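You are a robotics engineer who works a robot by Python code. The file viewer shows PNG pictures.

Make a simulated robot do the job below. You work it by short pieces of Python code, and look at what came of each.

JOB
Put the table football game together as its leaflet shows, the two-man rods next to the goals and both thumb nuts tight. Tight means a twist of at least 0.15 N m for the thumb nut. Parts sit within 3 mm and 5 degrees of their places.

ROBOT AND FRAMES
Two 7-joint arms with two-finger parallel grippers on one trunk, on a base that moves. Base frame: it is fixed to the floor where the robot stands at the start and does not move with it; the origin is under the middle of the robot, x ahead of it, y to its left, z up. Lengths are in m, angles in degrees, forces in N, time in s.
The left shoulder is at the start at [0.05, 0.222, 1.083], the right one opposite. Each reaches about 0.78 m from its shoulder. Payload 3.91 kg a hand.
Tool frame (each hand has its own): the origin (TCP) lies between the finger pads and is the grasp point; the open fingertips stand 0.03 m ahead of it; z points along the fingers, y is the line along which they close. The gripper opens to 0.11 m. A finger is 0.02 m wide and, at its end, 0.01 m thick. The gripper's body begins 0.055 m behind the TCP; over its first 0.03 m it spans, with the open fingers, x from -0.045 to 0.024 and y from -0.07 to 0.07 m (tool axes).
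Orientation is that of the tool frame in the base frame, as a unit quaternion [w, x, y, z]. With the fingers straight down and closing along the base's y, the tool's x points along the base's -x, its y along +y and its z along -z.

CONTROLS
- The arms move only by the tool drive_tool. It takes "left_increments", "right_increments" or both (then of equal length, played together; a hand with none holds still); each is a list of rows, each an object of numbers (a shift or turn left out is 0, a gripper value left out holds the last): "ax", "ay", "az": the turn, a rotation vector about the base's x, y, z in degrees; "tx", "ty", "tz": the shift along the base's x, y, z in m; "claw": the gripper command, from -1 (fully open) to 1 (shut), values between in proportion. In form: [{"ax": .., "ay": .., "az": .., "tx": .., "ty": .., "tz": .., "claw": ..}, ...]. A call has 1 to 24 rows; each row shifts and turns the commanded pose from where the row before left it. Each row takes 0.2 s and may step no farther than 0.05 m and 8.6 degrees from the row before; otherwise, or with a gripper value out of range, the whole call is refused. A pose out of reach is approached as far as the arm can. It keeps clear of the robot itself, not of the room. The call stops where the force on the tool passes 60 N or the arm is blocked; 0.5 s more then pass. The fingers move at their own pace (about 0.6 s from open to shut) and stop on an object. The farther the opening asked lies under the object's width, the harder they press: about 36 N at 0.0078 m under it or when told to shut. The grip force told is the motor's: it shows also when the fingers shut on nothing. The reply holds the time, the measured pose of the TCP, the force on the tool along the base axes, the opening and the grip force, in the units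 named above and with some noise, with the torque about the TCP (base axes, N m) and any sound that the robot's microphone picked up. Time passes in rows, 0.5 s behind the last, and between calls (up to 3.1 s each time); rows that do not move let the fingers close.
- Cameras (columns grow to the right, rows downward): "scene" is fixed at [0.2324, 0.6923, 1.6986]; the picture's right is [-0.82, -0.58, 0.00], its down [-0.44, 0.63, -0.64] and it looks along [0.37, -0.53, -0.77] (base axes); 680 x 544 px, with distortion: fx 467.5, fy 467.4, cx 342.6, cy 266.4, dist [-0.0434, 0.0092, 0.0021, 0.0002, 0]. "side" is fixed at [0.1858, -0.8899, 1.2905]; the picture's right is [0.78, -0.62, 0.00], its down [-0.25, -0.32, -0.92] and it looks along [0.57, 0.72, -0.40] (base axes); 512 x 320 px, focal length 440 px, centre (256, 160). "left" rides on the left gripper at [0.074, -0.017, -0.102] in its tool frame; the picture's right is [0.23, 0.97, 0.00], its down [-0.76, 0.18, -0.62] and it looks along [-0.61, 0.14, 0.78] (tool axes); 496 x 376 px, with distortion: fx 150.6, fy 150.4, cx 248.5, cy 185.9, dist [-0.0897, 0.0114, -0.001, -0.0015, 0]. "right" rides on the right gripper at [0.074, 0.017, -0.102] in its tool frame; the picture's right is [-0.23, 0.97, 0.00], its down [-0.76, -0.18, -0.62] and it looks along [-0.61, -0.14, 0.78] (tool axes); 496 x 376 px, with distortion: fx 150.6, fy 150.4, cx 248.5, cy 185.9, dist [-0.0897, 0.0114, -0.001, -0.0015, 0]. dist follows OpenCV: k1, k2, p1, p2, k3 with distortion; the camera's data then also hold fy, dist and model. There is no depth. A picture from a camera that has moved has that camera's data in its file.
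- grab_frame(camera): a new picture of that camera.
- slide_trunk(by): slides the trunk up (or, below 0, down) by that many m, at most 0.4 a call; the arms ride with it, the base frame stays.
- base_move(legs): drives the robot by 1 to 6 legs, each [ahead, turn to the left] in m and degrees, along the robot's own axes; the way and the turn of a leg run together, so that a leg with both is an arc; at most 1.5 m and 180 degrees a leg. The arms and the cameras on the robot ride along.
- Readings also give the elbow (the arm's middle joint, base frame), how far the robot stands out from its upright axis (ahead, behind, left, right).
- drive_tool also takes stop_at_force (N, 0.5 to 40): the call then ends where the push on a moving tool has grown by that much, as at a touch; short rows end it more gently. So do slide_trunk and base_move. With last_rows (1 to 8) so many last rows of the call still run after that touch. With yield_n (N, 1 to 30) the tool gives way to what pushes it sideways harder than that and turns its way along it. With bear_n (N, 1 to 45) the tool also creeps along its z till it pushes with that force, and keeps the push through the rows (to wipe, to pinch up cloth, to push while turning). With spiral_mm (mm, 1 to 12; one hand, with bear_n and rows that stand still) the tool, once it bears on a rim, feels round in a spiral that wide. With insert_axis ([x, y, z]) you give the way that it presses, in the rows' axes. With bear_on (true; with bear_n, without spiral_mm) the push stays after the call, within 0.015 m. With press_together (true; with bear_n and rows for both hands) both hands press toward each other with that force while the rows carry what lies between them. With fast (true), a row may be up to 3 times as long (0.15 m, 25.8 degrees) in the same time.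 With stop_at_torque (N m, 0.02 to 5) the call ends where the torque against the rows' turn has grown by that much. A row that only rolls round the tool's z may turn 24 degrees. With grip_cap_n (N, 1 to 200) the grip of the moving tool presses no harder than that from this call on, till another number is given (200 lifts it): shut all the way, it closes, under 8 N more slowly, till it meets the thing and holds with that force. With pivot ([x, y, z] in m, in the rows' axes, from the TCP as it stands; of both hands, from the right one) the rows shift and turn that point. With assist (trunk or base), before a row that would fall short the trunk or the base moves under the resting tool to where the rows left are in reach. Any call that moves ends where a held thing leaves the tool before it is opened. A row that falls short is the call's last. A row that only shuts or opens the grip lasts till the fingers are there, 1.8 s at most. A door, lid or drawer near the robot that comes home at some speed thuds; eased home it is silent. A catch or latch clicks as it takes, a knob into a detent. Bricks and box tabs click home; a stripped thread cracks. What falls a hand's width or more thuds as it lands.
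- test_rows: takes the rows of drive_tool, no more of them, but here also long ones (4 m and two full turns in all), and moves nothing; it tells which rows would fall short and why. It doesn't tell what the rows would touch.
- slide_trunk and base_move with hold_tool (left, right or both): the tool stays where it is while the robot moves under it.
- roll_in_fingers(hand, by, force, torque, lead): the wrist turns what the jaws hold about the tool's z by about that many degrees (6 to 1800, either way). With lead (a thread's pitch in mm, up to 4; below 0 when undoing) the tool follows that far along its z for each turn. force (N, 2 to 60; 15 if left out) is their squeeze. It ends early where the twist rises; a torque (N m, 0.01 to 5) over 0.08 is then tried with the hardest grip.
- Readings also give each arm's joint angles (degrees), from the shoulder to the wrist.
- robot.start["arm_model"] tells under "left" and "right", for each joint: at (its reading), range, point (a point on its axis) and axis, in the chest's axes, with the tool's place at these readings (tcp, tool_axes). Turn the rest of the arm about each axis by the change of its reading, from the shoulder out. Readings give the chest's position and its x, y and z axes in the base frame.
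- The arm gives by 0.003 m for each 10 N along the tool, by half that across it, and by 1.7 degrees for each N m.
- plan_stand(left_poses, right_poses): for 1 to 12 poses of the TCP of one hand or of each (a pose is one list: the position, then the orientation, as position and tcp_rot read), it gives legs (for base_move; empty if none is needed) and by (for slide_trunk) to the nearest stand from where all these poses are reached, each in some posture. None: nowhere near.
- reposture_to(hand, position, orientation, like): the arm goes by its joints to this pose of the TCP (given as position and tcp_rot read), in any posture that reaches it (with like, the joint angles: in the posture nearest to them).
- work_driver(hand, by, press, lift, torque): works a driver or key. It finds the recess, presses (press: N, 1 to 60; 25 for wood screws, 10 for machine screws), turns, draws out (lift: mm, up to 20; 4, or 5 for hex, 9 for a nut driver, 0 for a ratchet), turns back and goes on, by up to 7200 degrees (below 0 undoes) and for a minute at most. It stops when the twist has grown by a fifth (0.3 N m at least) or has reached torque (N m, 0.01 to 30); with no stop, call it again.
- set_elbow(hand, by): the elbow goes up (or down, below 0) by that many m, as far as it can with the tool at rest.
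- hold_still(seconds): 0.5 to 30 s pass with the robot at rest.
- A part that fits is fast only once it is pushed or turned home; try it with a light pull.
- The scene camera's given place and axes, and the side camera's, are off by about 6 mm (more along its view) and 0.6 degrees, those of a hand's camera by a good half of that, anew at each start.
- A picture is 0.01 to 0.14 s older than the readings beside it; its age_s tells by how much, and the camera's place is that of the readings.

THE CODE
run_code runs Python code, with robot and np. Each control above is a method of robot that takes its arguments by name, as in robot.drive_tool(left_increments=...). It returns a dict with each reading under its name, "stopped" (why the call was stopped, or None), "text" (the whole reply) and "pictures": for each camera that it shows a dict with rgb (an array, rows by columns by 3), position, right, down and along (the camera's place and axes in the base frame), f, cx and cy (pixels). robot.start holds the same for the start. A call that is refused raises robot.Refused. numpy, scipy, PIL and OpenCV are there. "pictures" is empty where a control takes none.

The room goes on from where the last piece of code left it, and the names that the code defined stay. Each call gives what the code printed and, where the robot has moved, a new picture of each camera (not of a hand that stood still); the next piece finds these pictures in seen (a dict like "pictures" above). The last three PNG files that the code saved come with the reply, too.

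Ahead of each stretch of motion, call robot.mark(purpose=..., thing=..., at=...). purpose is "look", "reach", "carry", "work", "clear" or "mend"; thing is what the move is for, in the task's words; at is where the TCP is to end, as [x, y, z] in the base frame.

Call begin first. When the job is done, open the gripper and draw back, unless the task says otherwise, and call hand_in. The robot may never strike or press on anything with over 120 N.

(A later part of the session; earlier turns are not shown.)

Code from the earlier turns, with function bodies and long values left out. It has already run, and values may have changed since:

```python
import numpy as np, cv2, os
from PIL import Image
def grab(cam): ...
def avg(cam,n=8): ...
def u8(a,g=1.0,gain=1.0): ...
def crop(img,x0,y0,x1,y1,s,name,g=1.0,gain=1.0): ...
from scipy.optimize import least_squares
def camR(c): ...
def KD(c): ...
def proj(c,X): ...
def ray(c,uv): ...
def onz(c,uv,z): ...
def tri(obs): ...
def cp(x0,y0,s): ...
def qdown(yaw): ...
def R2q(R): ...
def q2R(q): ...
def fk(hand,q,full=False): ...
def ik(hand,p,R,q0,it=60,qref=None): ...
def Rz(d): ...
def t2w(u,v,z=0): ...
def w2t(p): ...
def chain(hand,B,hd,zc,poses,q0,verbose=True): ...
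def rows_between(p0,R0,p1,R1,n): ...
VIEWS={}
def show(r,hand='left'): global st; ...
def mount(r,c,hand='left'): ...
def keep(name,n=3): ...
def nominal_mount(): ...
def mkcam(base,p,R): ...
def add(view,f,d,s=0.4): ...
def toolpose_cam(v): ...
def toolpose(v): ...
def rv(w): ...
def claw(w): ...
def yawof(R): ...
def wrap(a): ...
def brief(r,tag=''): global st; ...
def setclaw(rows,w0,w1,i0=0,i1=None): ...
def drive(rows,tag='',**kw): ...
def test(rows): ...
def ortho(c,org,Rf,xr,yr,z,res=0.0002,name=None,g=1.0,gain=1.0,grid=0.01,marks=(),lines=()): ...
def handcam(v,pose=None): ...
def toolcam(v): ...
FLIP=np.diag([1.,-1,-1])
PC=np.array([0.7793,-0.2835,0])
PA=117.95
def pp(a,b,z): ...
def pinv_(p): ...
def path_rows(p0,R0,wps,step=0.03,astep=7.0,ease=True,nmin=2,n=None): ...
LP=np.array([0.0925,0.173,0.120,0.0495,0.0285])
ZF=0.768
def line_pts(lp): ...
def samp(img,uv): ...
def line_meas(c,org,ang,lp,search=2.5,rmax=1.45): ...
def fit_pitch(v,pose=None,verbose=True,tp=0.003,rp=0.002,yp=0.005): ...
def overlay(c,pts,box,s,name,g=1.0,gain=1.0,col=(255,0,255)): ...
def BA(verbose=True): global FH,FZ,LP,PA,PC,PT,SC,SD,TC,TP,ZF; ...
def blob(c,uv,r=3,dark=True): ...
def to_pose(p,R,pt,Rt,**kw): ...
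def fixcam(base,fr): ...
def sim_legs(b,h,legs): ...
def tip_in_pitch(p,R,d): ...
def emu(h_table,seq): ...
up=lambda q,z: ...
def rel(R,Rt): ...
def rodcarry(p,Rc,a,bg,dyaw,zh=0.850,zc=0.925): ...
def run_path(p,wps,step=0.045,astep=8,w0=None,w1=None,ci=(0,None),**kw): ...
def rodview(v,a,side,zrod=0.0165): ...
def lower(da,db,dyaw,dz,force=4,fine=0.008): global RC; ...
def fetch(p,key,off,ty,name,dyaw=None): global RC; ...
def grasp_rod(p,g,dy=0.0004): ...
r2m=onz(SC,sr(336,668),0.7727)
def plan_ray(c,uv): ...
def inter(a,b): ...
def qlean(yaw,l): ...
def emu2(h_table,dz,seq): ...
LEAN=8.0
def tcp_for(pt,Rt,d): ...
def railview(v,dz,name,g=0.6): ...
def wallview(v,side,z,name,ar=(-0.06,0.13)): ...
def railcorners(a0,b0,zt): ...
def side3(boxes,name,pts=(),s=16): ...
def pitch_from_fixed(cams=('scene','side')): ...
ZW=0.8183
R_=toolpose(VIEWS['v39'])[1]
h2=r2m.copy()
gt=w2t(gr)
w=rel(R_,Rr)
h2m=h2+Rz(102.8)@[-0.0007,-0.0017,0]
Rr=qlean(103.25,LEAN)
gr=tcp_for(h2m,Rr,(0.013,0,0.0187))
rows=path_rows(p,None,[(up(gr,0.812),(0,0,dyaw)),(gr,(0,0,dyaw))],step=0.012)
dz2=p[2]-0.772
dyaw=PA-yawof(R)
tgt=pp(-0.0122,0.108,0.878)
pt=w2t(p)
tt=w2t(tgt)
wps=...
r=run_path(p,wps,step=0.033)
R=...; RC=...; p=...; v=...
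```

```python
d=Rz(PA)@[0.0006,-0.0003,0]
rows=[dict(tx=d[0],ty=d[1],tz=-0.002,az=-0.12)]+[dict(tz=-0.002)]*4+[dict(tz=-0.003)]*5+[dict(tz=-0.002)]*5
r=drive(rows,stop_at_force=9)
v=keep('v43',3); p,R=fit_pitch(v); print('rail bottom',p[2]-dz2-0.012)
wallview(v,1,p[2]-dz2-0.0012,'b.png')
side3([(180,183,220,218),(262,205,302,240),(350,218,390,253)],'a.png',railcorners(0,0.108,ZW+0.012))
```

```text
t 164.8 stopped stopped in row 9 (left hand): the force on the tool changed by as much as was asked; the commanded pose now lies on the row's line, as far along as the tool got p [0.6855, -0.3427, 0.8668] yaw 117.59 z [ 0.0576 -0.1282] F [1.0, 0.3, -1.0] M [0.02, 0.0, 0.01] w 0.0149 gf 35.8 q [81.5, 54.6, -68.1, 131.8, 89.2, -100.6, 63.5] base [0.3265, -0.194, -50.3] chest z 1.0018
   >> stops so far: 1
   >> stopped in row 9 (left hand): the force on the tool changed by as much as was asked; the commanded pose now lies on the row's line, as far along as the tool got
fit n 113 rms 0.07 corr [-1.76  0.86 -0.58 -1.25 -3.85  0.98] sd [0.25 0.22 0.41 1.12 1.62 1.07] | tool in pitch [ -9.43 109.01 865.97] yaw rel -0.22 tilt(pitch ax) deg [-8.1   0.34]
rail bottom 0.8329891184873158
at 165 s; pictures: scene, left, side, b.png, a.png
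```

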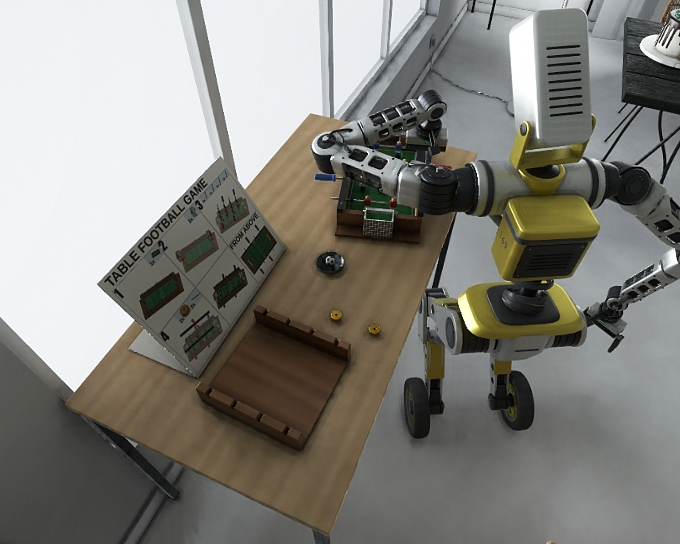

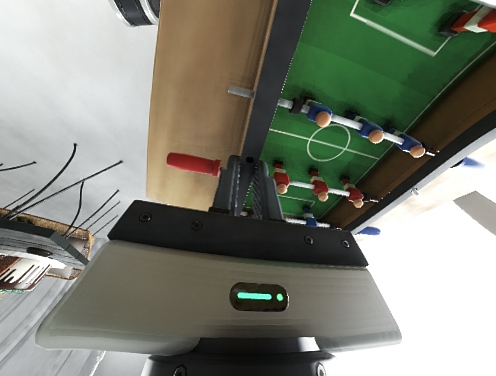

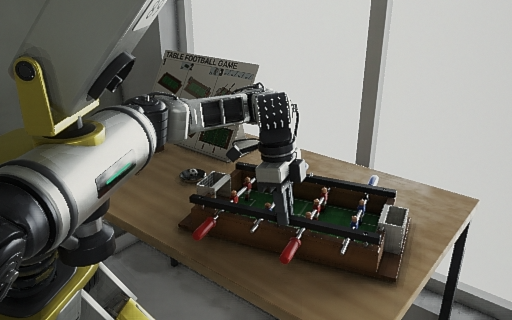

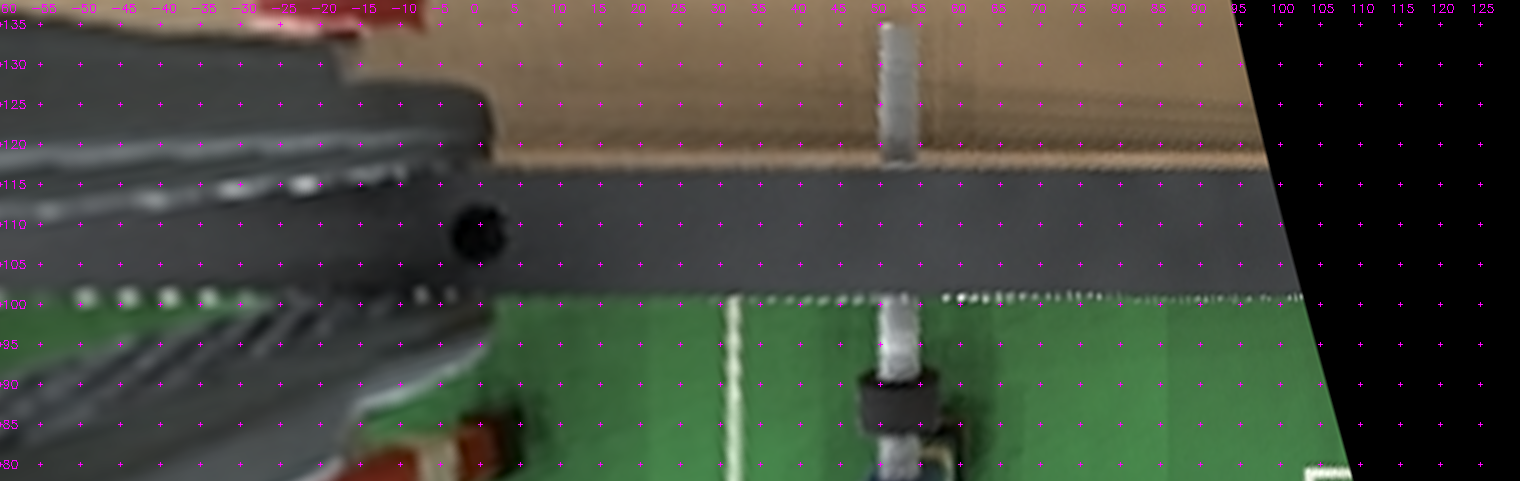

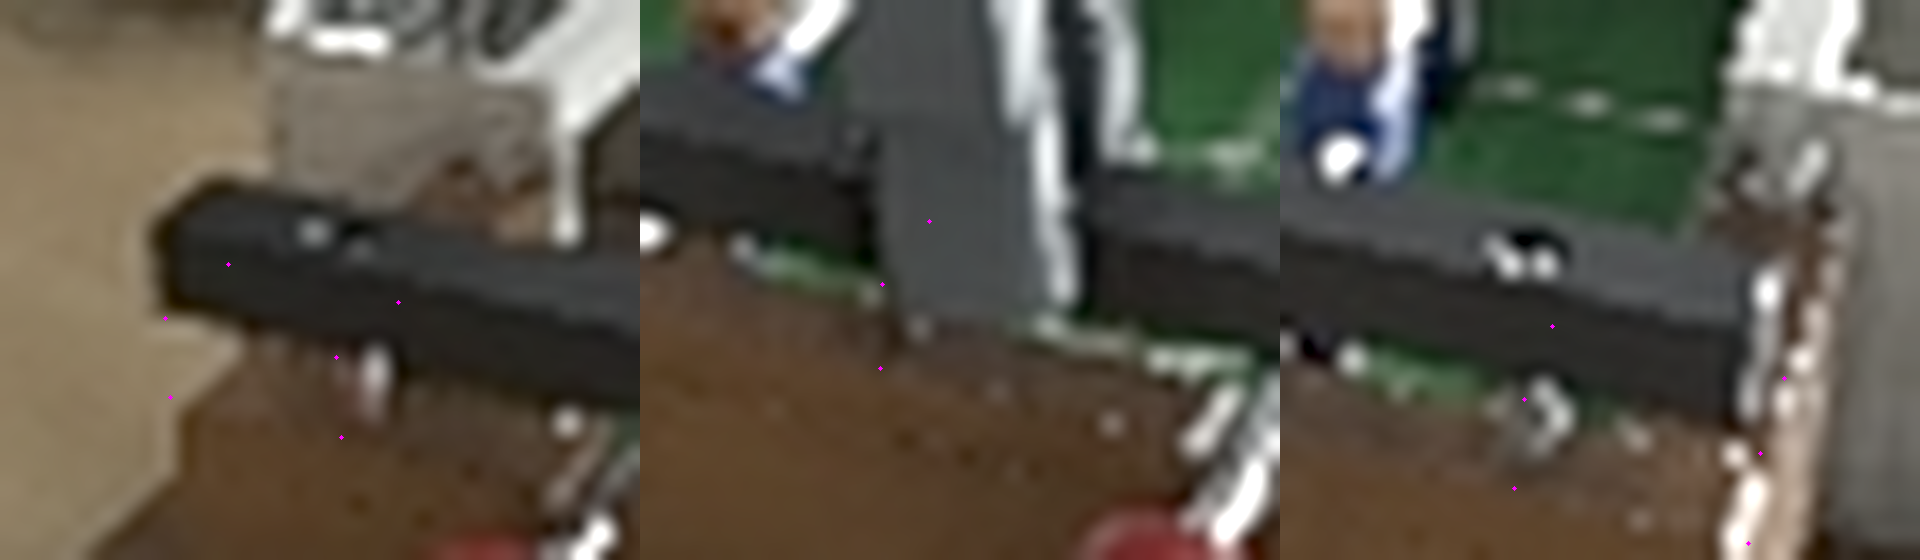

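```python
d=Rz(PA)@[0.0,-0.0014,0]
r=drive([dict(tx=d[0]*0.6,ty=d[1]*0.6,tz=0.0005),dict(tx=d[0]*0.4,ty=d[1]*0.4,tz=0.0)])
v=keep('v44',3); p,R=fit_pitch(v); print('rail bottom',p[2]-dz2-0.012)
wallview(v,1,p[2]-dz2-0.0012,'b.png')
```

```text
t 165.5 stopped None p [0.6863, -0.3431, 0.8669] yaw 117.60 z [ 0.0559 -0.1272] F [-0.1, 0.1, 0.3] M [-0.03, -0.01, -0.02] w 0.0149 gf 35.6 q [81.4, 54.9, -68.0, 131.8, 89.2, -100.5, 63.2] base [0.3265, -0.194, -50.3] chest z 1.0019
   >> stops so far: 1
fit n 114 rms 0.09 corr [-1.26  2.02 -0.17 -1.35 -3.98  0.25] sd [0.25 0.22 0.4  1.11 1.63 1.11] | tool in pitch [ -9.46 108.07 865.91] yaw rel -0.20 tilt(pitch ax) deg [-8.1   0.38]
rail bottom 0.832929647851499
at 165 s; pictures: scene, side, b.png
```

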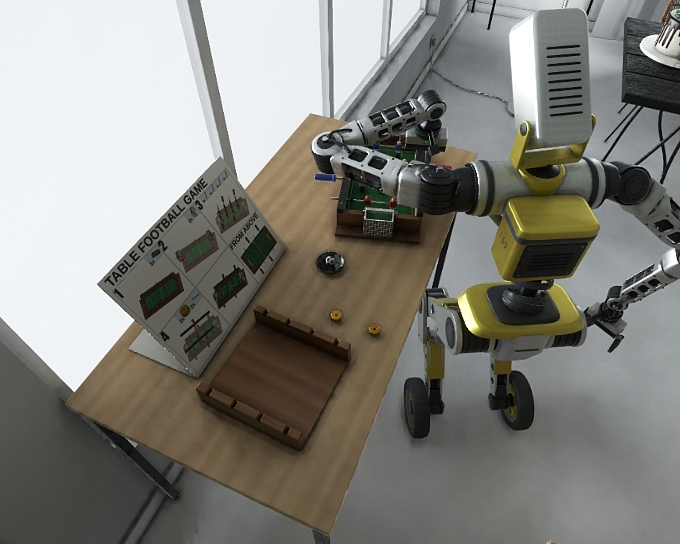

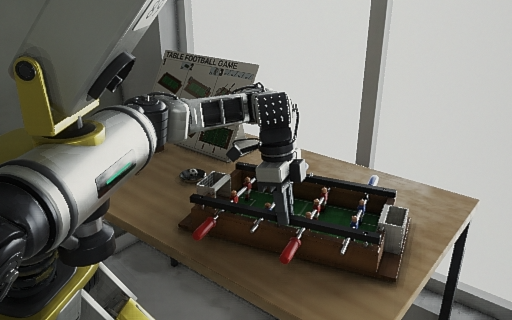

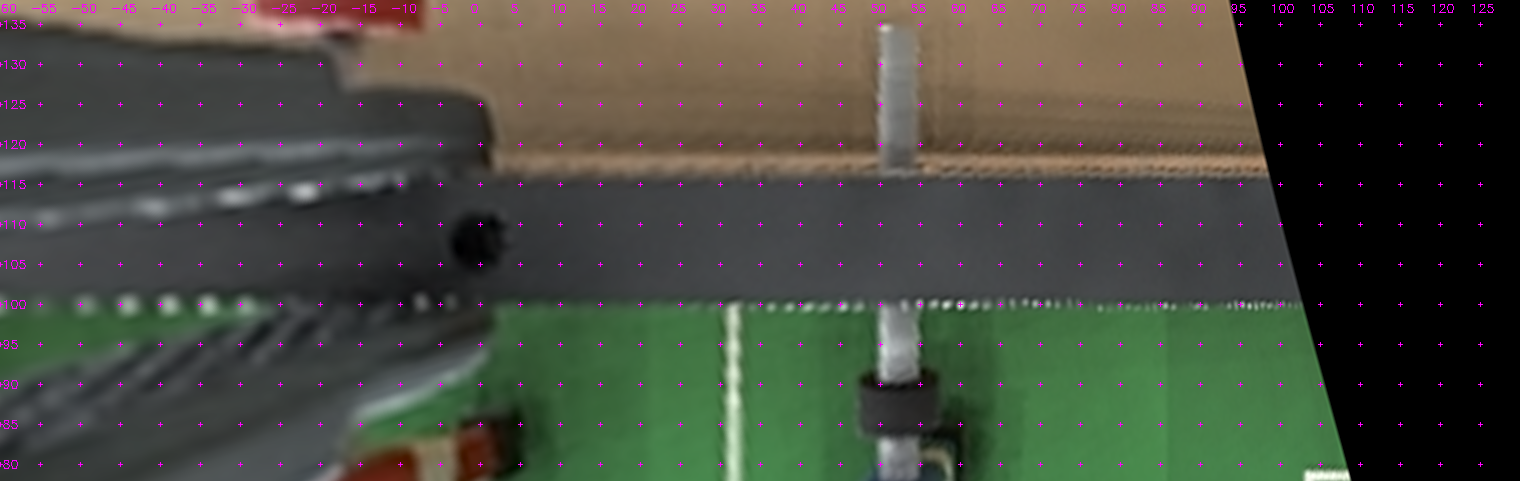

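```python
robot.mark(purpose='work',thing='second rail (press it down over the pins)',at=list(pp(-0.0095,0.108,0.852)))
rows=[dict(tz=-0.002)]*2+[dict(tz=-0.003)]*4+[dict(tz=-0.002)]*4
r=drive(rows,stop_at_force=10)
v=keep('v45',3); p,R=fit_pitch(v); print('rail bottom',p[2]-dz2-0.012)
wallview(v,1,p[2]-dz2-0.0012,'b.png')
side3([(180,183,220,218),(262,205,302,240),(350,218,390,253)],'a.png',railcorners(0,0.108,ZW+0.012))
```

```text
t 166.7 stopped stopped in row 4 (left hand): the force on the tool changed by as much as was asked; the commanded pose now lies on the row's line, as far along as the tool got p [0.6868, -0.3431, 0.8664] yaw 117.59 z [ 0.0576 -0.1282] F [0.3, 0.2, -0.4] M [-0.03, 0.02, -0.01] w 0.0149 gf 36.5 q [81.3, 55.0, -67.9, 131.8, 89.1, -100.5, 63.1] base [0.3265, -0.194, -50.3] chest z 1.0018
   >> stops so far: 1
   >> stopped in row 4 (left hand): the force on the tool changed by as much as was asked; the commanded pose now lies on the row's line, as far along as the tool got
fit n 112 rms 0.09 corr [-0.89  2.32 -0.21 -1.09 -3.88 -0.07] sd [0.25 0.22 0.4  1.1  1.63 1.11] | tool in pitch [ -9.57 107.16 865.37] yaw rel -0.22 tilt(pitch ax) deg [-8.12  0.33]
rail bottom 0.8323931730558001
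at 167 s; pictures: scene, side, b.png, a.png
```

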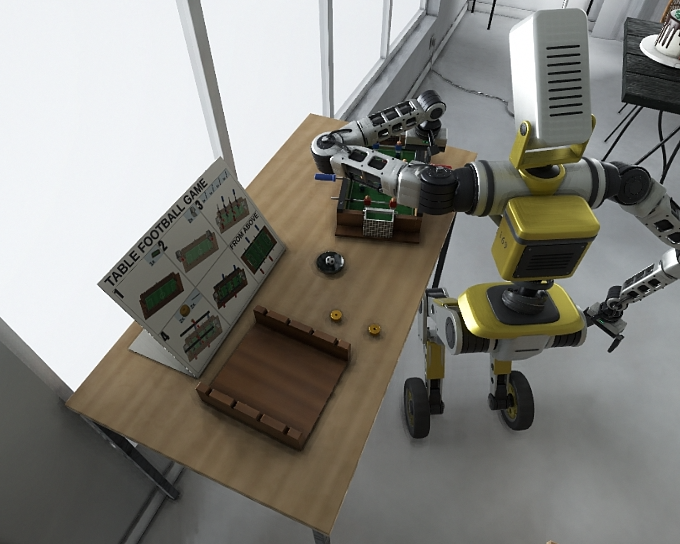

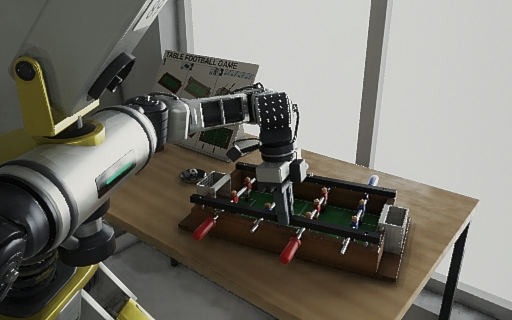

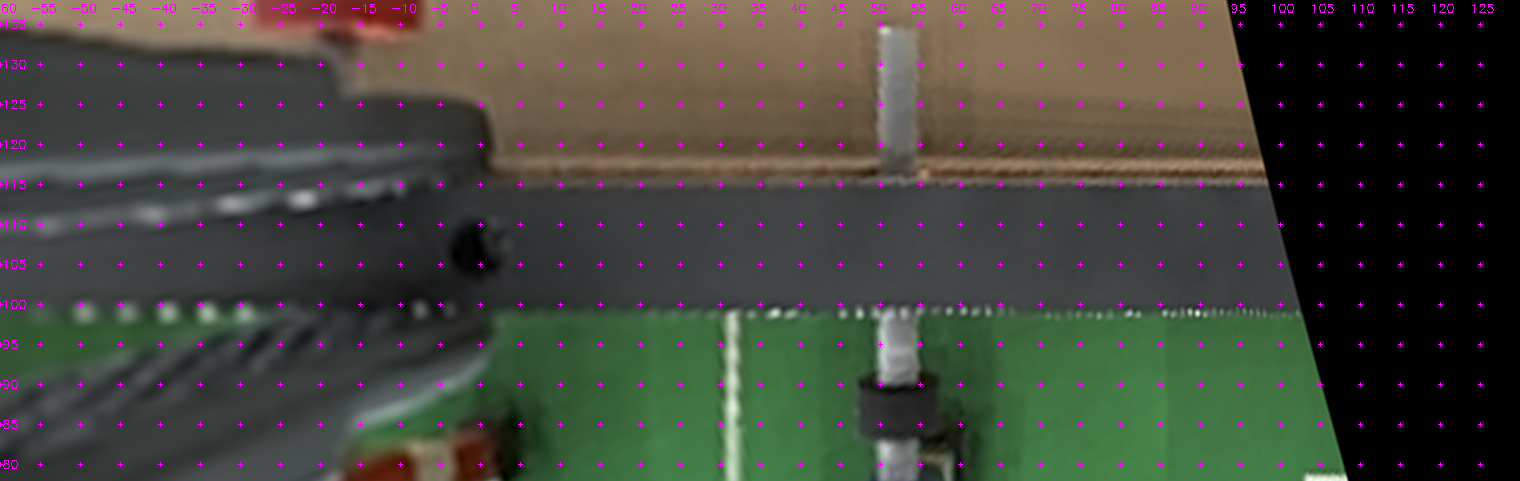

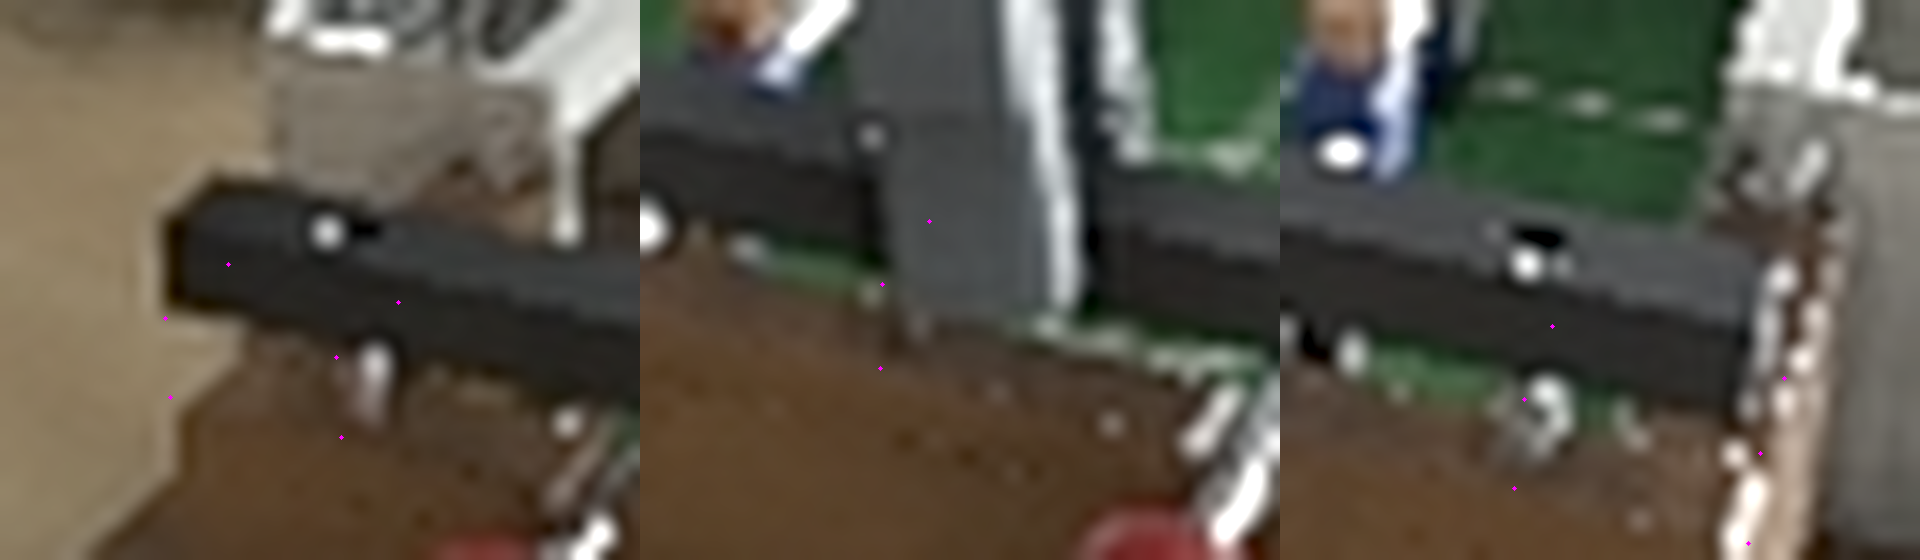

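```python
d=Rz(PA)@[0.0,0.0006,0]
r=drive([dict(tx=d[0],ty=d[1],tz=0.0)]+[dict(tz=0.0)]*0)
r=drive([dict(tz=0.0)]*6,bear_n=8,spiral_mm=1.5,insert_axis=[0,0,-1])
v=keep('v46',3); p,R=fit_pitch(v); print('rail bottom',p[2]-dz2-0.012)
wallview(v,1,p[2]-dz2-0.0012,'b.png')
side3([(180,183,220,218),(262,205,302,240),(350,218,390,253)],'a.png',railcorners(0,0.108,ZW+0.012))
```

```text
t 167.0 stopped None p [0.6868, -0.3431, 0.8665] yaw 117.60 z [ 0.0559 -0.1272] F [0.3, -0.5, -0.2] M [-0.02, -0.01, -0.01] w 0.0149 gf 35.6 q [81.3, 55.0, -67.9, 131.8, 89.1, -100.5, 63.1] base [0.3265, -0.194, -50.3] chest z 1.0019
   >> stops so far: 1
 t 185.0 stopped None p [0.6865, -0.3432, 0.8525] yaw 117.34 z [ 0.0573 -0.1283] F [-3.1, -3.7, 7.2] M [-0.11, -0.02, 0.3] w 0.0149 gf 35.8 q [78.6, 55.4, -68.3, 132.2, 86.4, -99.3, 62.5] base [0.3264, -0.1941, -50.3] chest z 1.0011
   >> the left tool went since the first touch: [0.0, 0.0001, 0.0]
   >> stops so far: 1
fit n 112 rms 0.10 corr [-0.61  1.38 -0.38 -1.74 -3.77  0.39] sd [0.26 0.2  0.38 1.08 1.51 1.06] | tool in pitch [ -9.95 107.31 852.1 ] yaw rel -0.36 tilt(pitch ax) deg [-8.2   0.44]
rail bottom 0.8191158919246333
at 185 s; pictures: scene, left, side, b.png, a.png
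```

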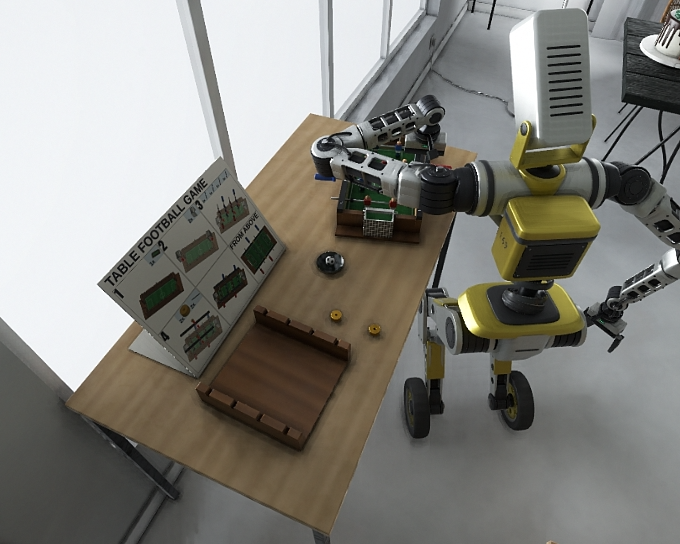

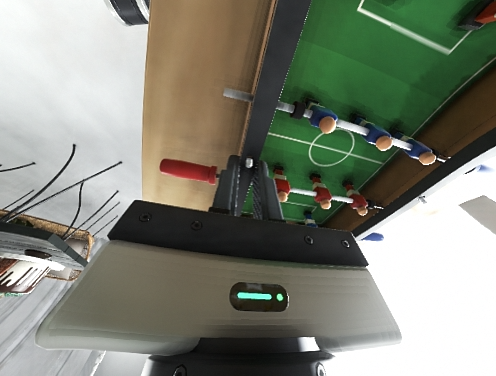

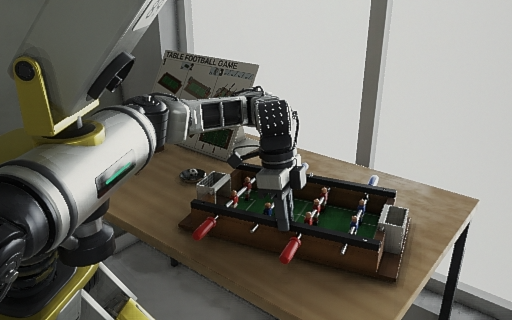

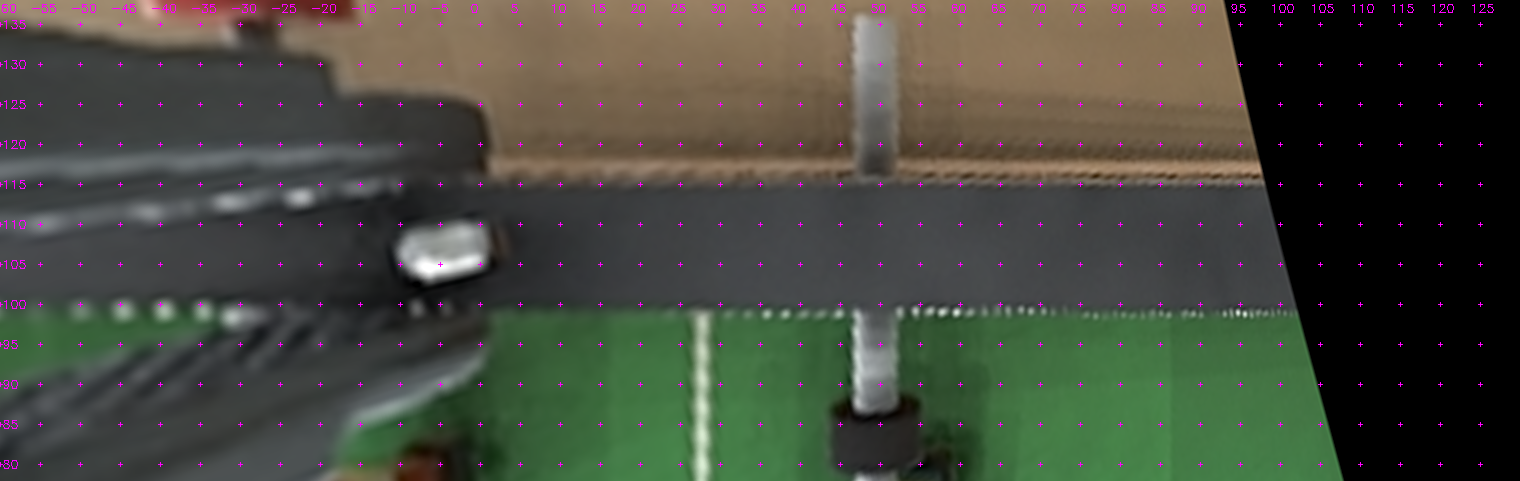

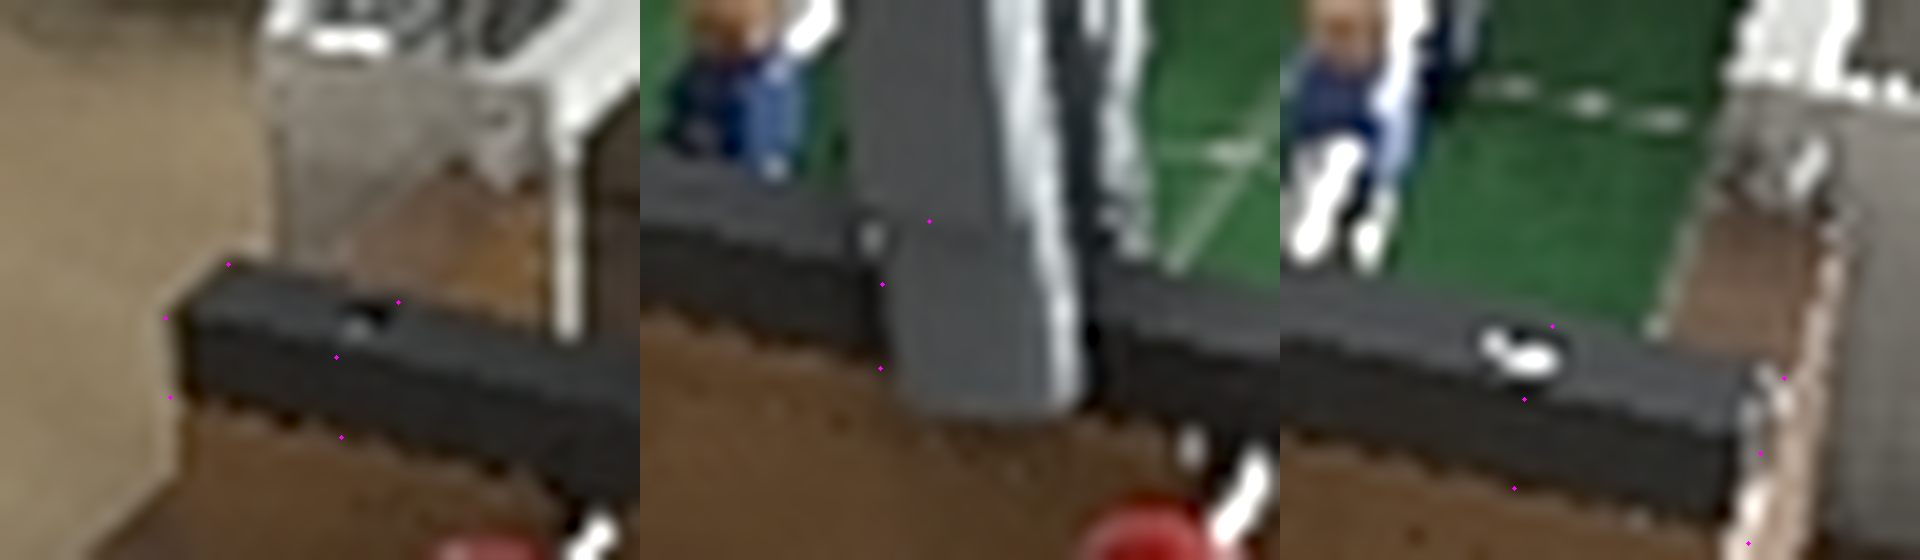

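```python
robot.mark(purpose='clear',thing='second rail',at=[p[0],p[1],0.90])
r=drive([dict(claw=claw(0.032))])
v=keep('v47',2); p,R=fit_pitch(v)
bw=np.array([0.3264,-0.194,0]); hw=-50.3; pcur,Rcur=toolpose(v)
n1,n2=PT['nut1'],PT['nut2']; print(w2t(n1),w2t(n2))
for h in(-32,-26,-20):
  for dz in(0,0.05):
    print('nut2',h,dz,emu2(h,dz,[(up(pcur,0.90),None),(t2w(0.72,-0.3,0.90),qdown(140)),(t2w(0.70,-0.05,0.87),qdown(170)),(up(n2,0.84),qdown(180)),(up(n2,0.7925),qdown(180)),(up(n2,0.84)+[0.02,-0.02,0],qdown(180)),(t2w(0.76,-0.2,0.90),qdown(140)),(pp(0,-0.108,0.90),qdown(118)),(pp(0,-0.108,0.86),qdown(118))])[:200])
for h in(-4,2,8):
  for dz in(0,0.05):
    print('nut1',h,dz,emu2(h,dz,[(up(pcur,0.90),None),(t2w(0.62,-0.3,0.90),qdown(140)),(t2w(0.60,-0.05,0.87),qdown(170)),(up(n1,0.84),qdown(180)),(up(n1,0.7925),qdown(180)),(up(n1,0.84)+[0.02,-0.02,0],qdown(180)),(t2w(0.60,-0.2,0.90),qdown(140)),(pp(0,0.108,0.90),qdown(118)),(pp(0,0.108,0.86),qdown(118))])[:200])
```

```text
t 186.0 stopped None p [0.6883, -0.3428, 0.8522] yaw 117.59 z [ 0.0593 -0.1292] F [1.3, -0.6, 0.2] M [-0.01, -0.02, -0.02] w 0.0319 gf 0.0 q [78.6, 55.5, -68.2, 132.2, 86.5, -99.4, 62.5] base [0.3265, -0.194, -50.3] chest z 1.0007
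   >> stops so far: 1
fit n 109 rms 0.11 corr [-1.68  1.72 -0.03 -1.59 -1.73  0.1 ] sd [0.24 0.2  0.35 1.11 1.37 1.07] | tool in pitch [ -9.87 106.17 851.91] yaw rel -0.25 tilt(pitch ax) deg [-8.21  0.46]
[0.5405 0.0596 0.7727] [0.6383 0.0585 0.7726]
nut2 -32 0 every row is in reach
nut2 -32 0.05 every row is in reach
nut2 -26 0 every row is in reach
nut2 -26 0.05 every row is in reach
nut2 -20 0 every row is in reach
nut2 -20 0.05 every row is in reach
nut1 -4 0 every row is in reach
nut1 -4 0.05 every row is in reach
nut1 2 0 left hand would fall short: row 8, 9 (row 8: joint 2 at its end (1 is at the shoulder); short by 0.019 m and 2.0 degrees; no clear posture reaches the last pose from here; it does with the tool turned
nut1 2 0.05 left hand would fall short: row 8, 9 (row 8: joint 2 at its end (1 is at the shoulder); short by 0.019 m and 2.0 degrees; no clear posture reaches the last pose from here; it does with the tool turned
nut1 8 0 left hand would fall short: row 8, 9 (row 8: joint 2 at its end (1 is at the shoulder); short by 0.051 m and 5.0 degrees; no clear posture reaches the last pose from here; it does with the tool turned
nut1 8 0.05 left hand would fall short: row 8, 9 (row 8: joint 2 at its end (1 is at the shoulder); short by 0.051 m and 4.0 degrees; no clear posture reaches the last pose from here; it does with the tool turned
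at 186 s; pictures: scene, left, side
```

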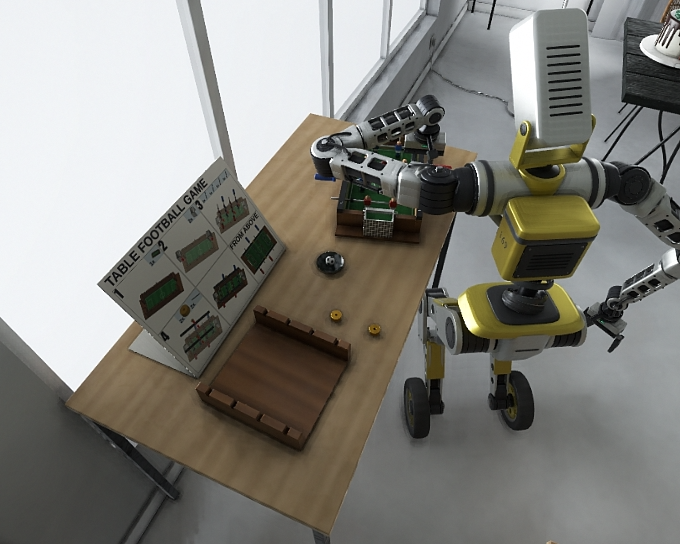

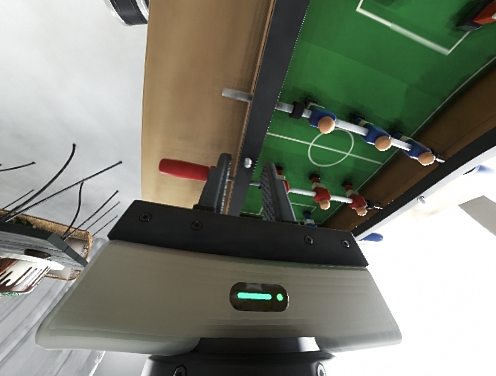

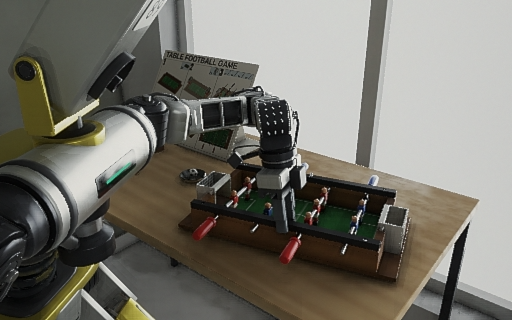

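```python
p,R=toolpose(VIEWS['v47'])
Rt=qdown(125); w=rel(R,Rt)
r=run_path(p,[(p+[0,0,0.025],(0,0,0)),(p+t2w(0.05,0.04,0.05),w)],step=0.025,w0=0.032,w1=0.044,ci=(2,4))
robot.mark(purpose='reach',thing='first thumb nut',at=[n2[0],n2[1],0.7925])
r=brief(robot.base_move(legs=[[0,38]]))
v=keep('v48',1); p,R=toolpose(v); print(w2t(p),yawof(R),R[:,2])
assert not r['stopped']
RC=qdown(yawof(R)); dyaw=180-yawof(R)
r=run_path(p,[(t2w(0.675,-0.06,0.885),(0,0,dyaw*0.6)),(up(n2,0.85),(0,0,dyaw)),(up(n2,0.828),(0,0,dyaw))],step=0.03)
if r: RC=Rz(dyaw)@RC
v=keep('v49',3); p,R=toolpose(v); print(p,yawof(R),R[:,2])
ortho(handcam(v),[n2[0],n2[1],0],Rz(180),(-0.03,0.03),(-0.03,0.03),n2[2],0.00006,'b.png',1.0,grid=0.005);
```

```text
rows 6
test: every row is in reach
 t 187.6 stopped None p [0.7297, -0.291, 0.8984] yaw 125.13 z [-0.0008  0.0072] F [-0.2, 0.6, 0.0] M [-0.01, -0.02, 0.0] w 0.0441 gf 0.0 q [83.1, 64.1, -62.6, 127.2, 100.9, -109.0, 59.8] base [0.3265, -0.194, -50.3] chest z 1.0007
   >> stops so far: 1
 t 189.8 stopped None p [0.7082, -0.029, 0.8985] yaw 162.06 z [-0.0033  0.0046] F [1.2, 0.4, 0.0] M [-0.03, 0.01, 0.0] w 0.0441 gf 0.0 q [83.1, 64.1, -62.6, 127.2, 100.9, -109.0, 59.8] base [0.3287, -0.1927, -13.4] chest z 1.0007
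   >> stops so far: 1
[ 0.6861 -0.1793  0.898 ] 162.1314990403469 [-0.0037  0.0055 -1.    ]
rows 11
test: every row is in reach
 t 192.4 stopped None p [0.6098, 0.1932, 0.827] yaw 179.66 z [-0.004  0.   ] F [0.0, 0.1, -0.6] M [-0.05, 0.0, 0.01] w 0.0441 gf 0.1 q [77.1, 125.1, -78.6, 136.0, 95.9, -85.5, 24.5] base [0.3287, -0.1927, -13.3] chest z 1.0005
   >> stops so far: 1
[0.6103 0.1927 0.8272] 179.6434672539411 [-0.0044 -0.001  -1.    ]
at 192 s; pictures: scene, right, left, side, b.png
```

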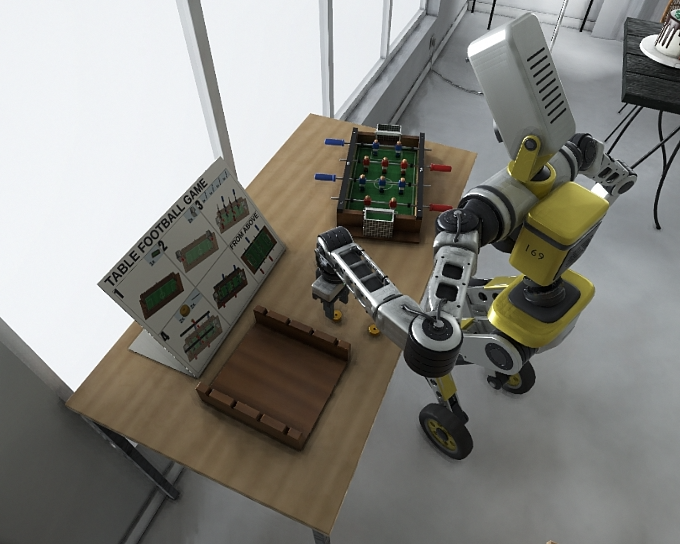

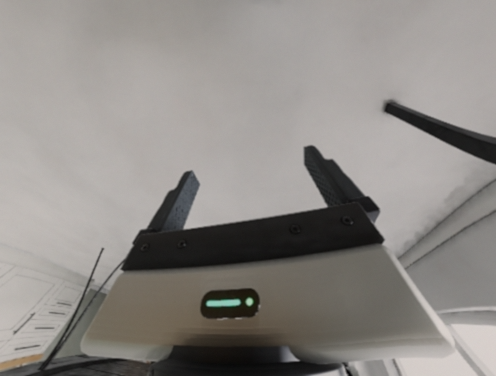

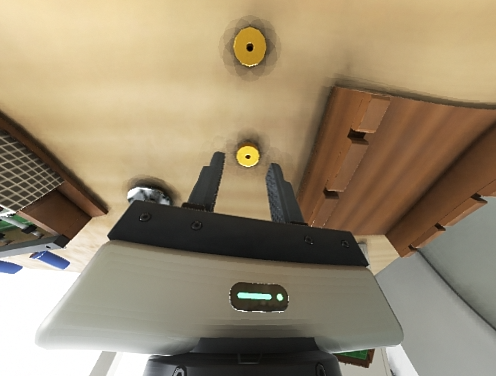

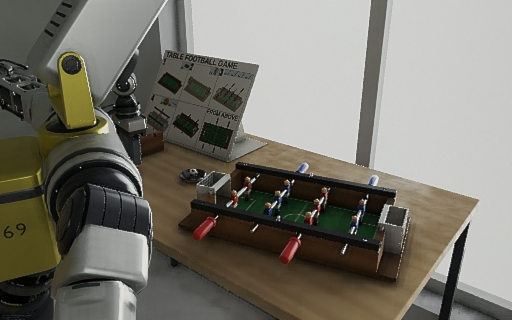

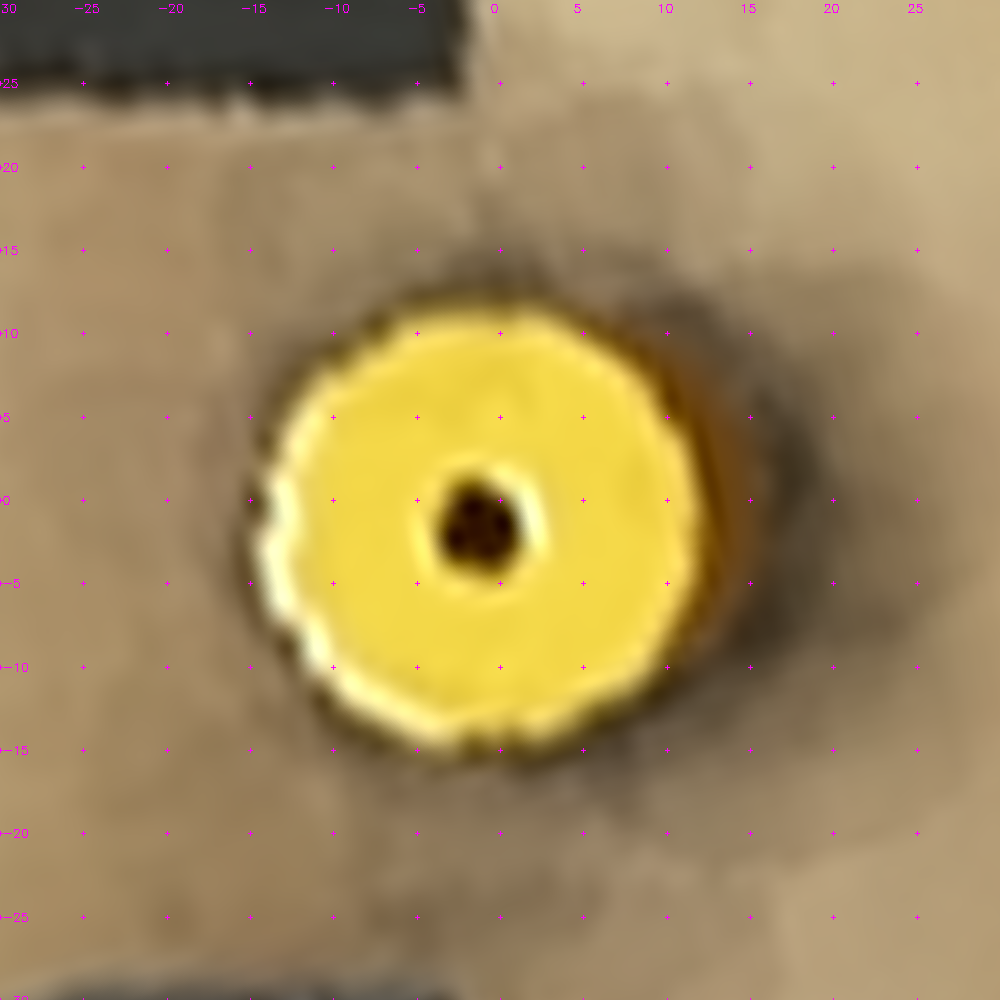

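```python
def nut_in_tool(v,zt,guess=(0,0)):
    c=toolcam(v); res=0.0001; xs=np.arange(-0.006,0.006,res)+guess[0]; ys=np.arange(-0.006,0.006,res)+guess[1]; X,Y=np.meshgrid(xs,ys)
    uv=proj(c,np.c_[X.ravel(),Y.ravel(),np.full(X.size,zt)]).astype(np.float32)
    g=cv2.remap(c['rgb'].astype(np.float32)[...,0],uv[:,0].reshape(X.shape),uv[:,1].reshape(X.shape),cv2.INTER_CUBIC)
    t=(np.percentile(g,70)+g.min())/2; m=g<t
    return np.array([X[m].mean(),Y[m].mean(),zt])
nm=n2+[0.0011,0.0015,0]
rows=path_rows(p,None,[(up(nm,0.812),None),(up(nm,0.7925),None)],step=0.012); setclaw(rows,0.044,0.036)
r=drive(rows)
v=keep('v50',3); p,R=toolpose(v); zt=p[2]-n2[2]; print(p,zt,nut_in_tool(v,zt)*1000)
ortho(toolcam(v),[0,0,0],FLIP,(-0.03,0.03),(-0.03,0.03),-zt,0.00006,'b.png',1.0,grid=0.005);
```

```text
t 194.0 stopped None p [0.6112, 0.1944, 0.7938] yaw -179.77 z [-0.006 -0.   ] F [-0.3, 0.8, -0.1] M [-0.01, 0.01, 0.02] w 0.0357 gf 0.1 q [75.9, 123.7, -85.8, 135.2, 90.3, -79.4, 25.4] base [0.3287, -0.1927, -13.3] chest z 1.0
   >> stops so far: 1
[0.6123 0.1948 0.7939] 0.02131755327087448 [-0.7854 -0.6244 21.3176]
at 194 s; pictures: scene, left, side, b.png
```

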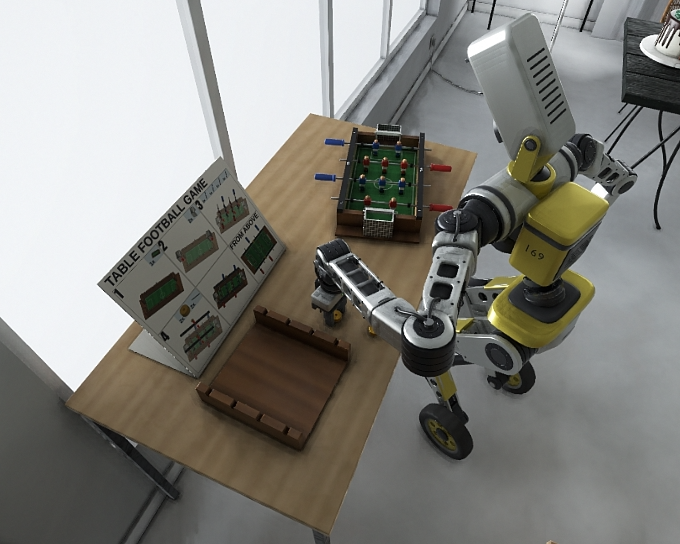

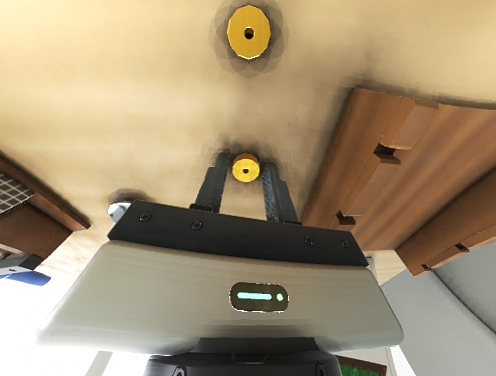

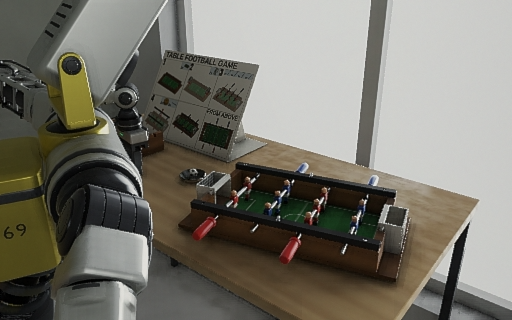

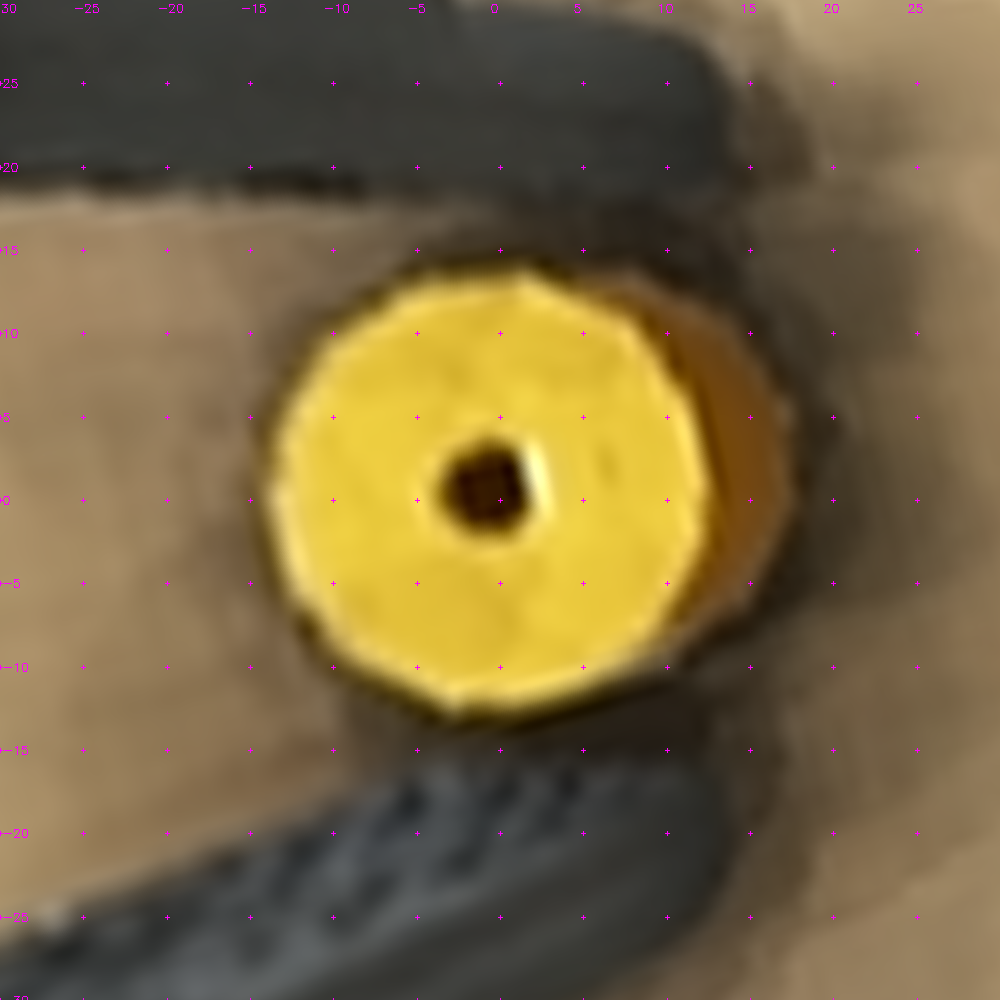

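```python
import inspect
robot.mark(purpose="reach", thing="first thumb nut", at=[0.6123,0.1948,0.7939])
r=drive([dict(claw=1.0)],grip_cap_n=30)
v=keep('v51'); Image.fromarray(cv2.resize(v['rgb'][100:376,100:400].astype(np.uint8),None,fx=3,fy=3,interpolation=cv2.INTER_CUBIC)).save('a.png')
print(nut_in_tool(v,zt)*1000)
```

```text
t 194.8 stopped None p [0.6112, 0.1943, 0.7937] yaw -179.77 z [-0.006 -0.   ] F [-0.1, -1.0, 0.4] M [-0.01, -0.02, -0.01] w 0.0243 gf 29.0 q [75.8, 123.7, -85.8, 135.2, 90.3, -79.4, 25.4] base [0.3287, -0.1927, -13.3] chest z 1.0
   >> stops so far: 1
[-0.9352  0.1469 21.3176]
at 195 s; pictures: scene, left, side, a.png
```

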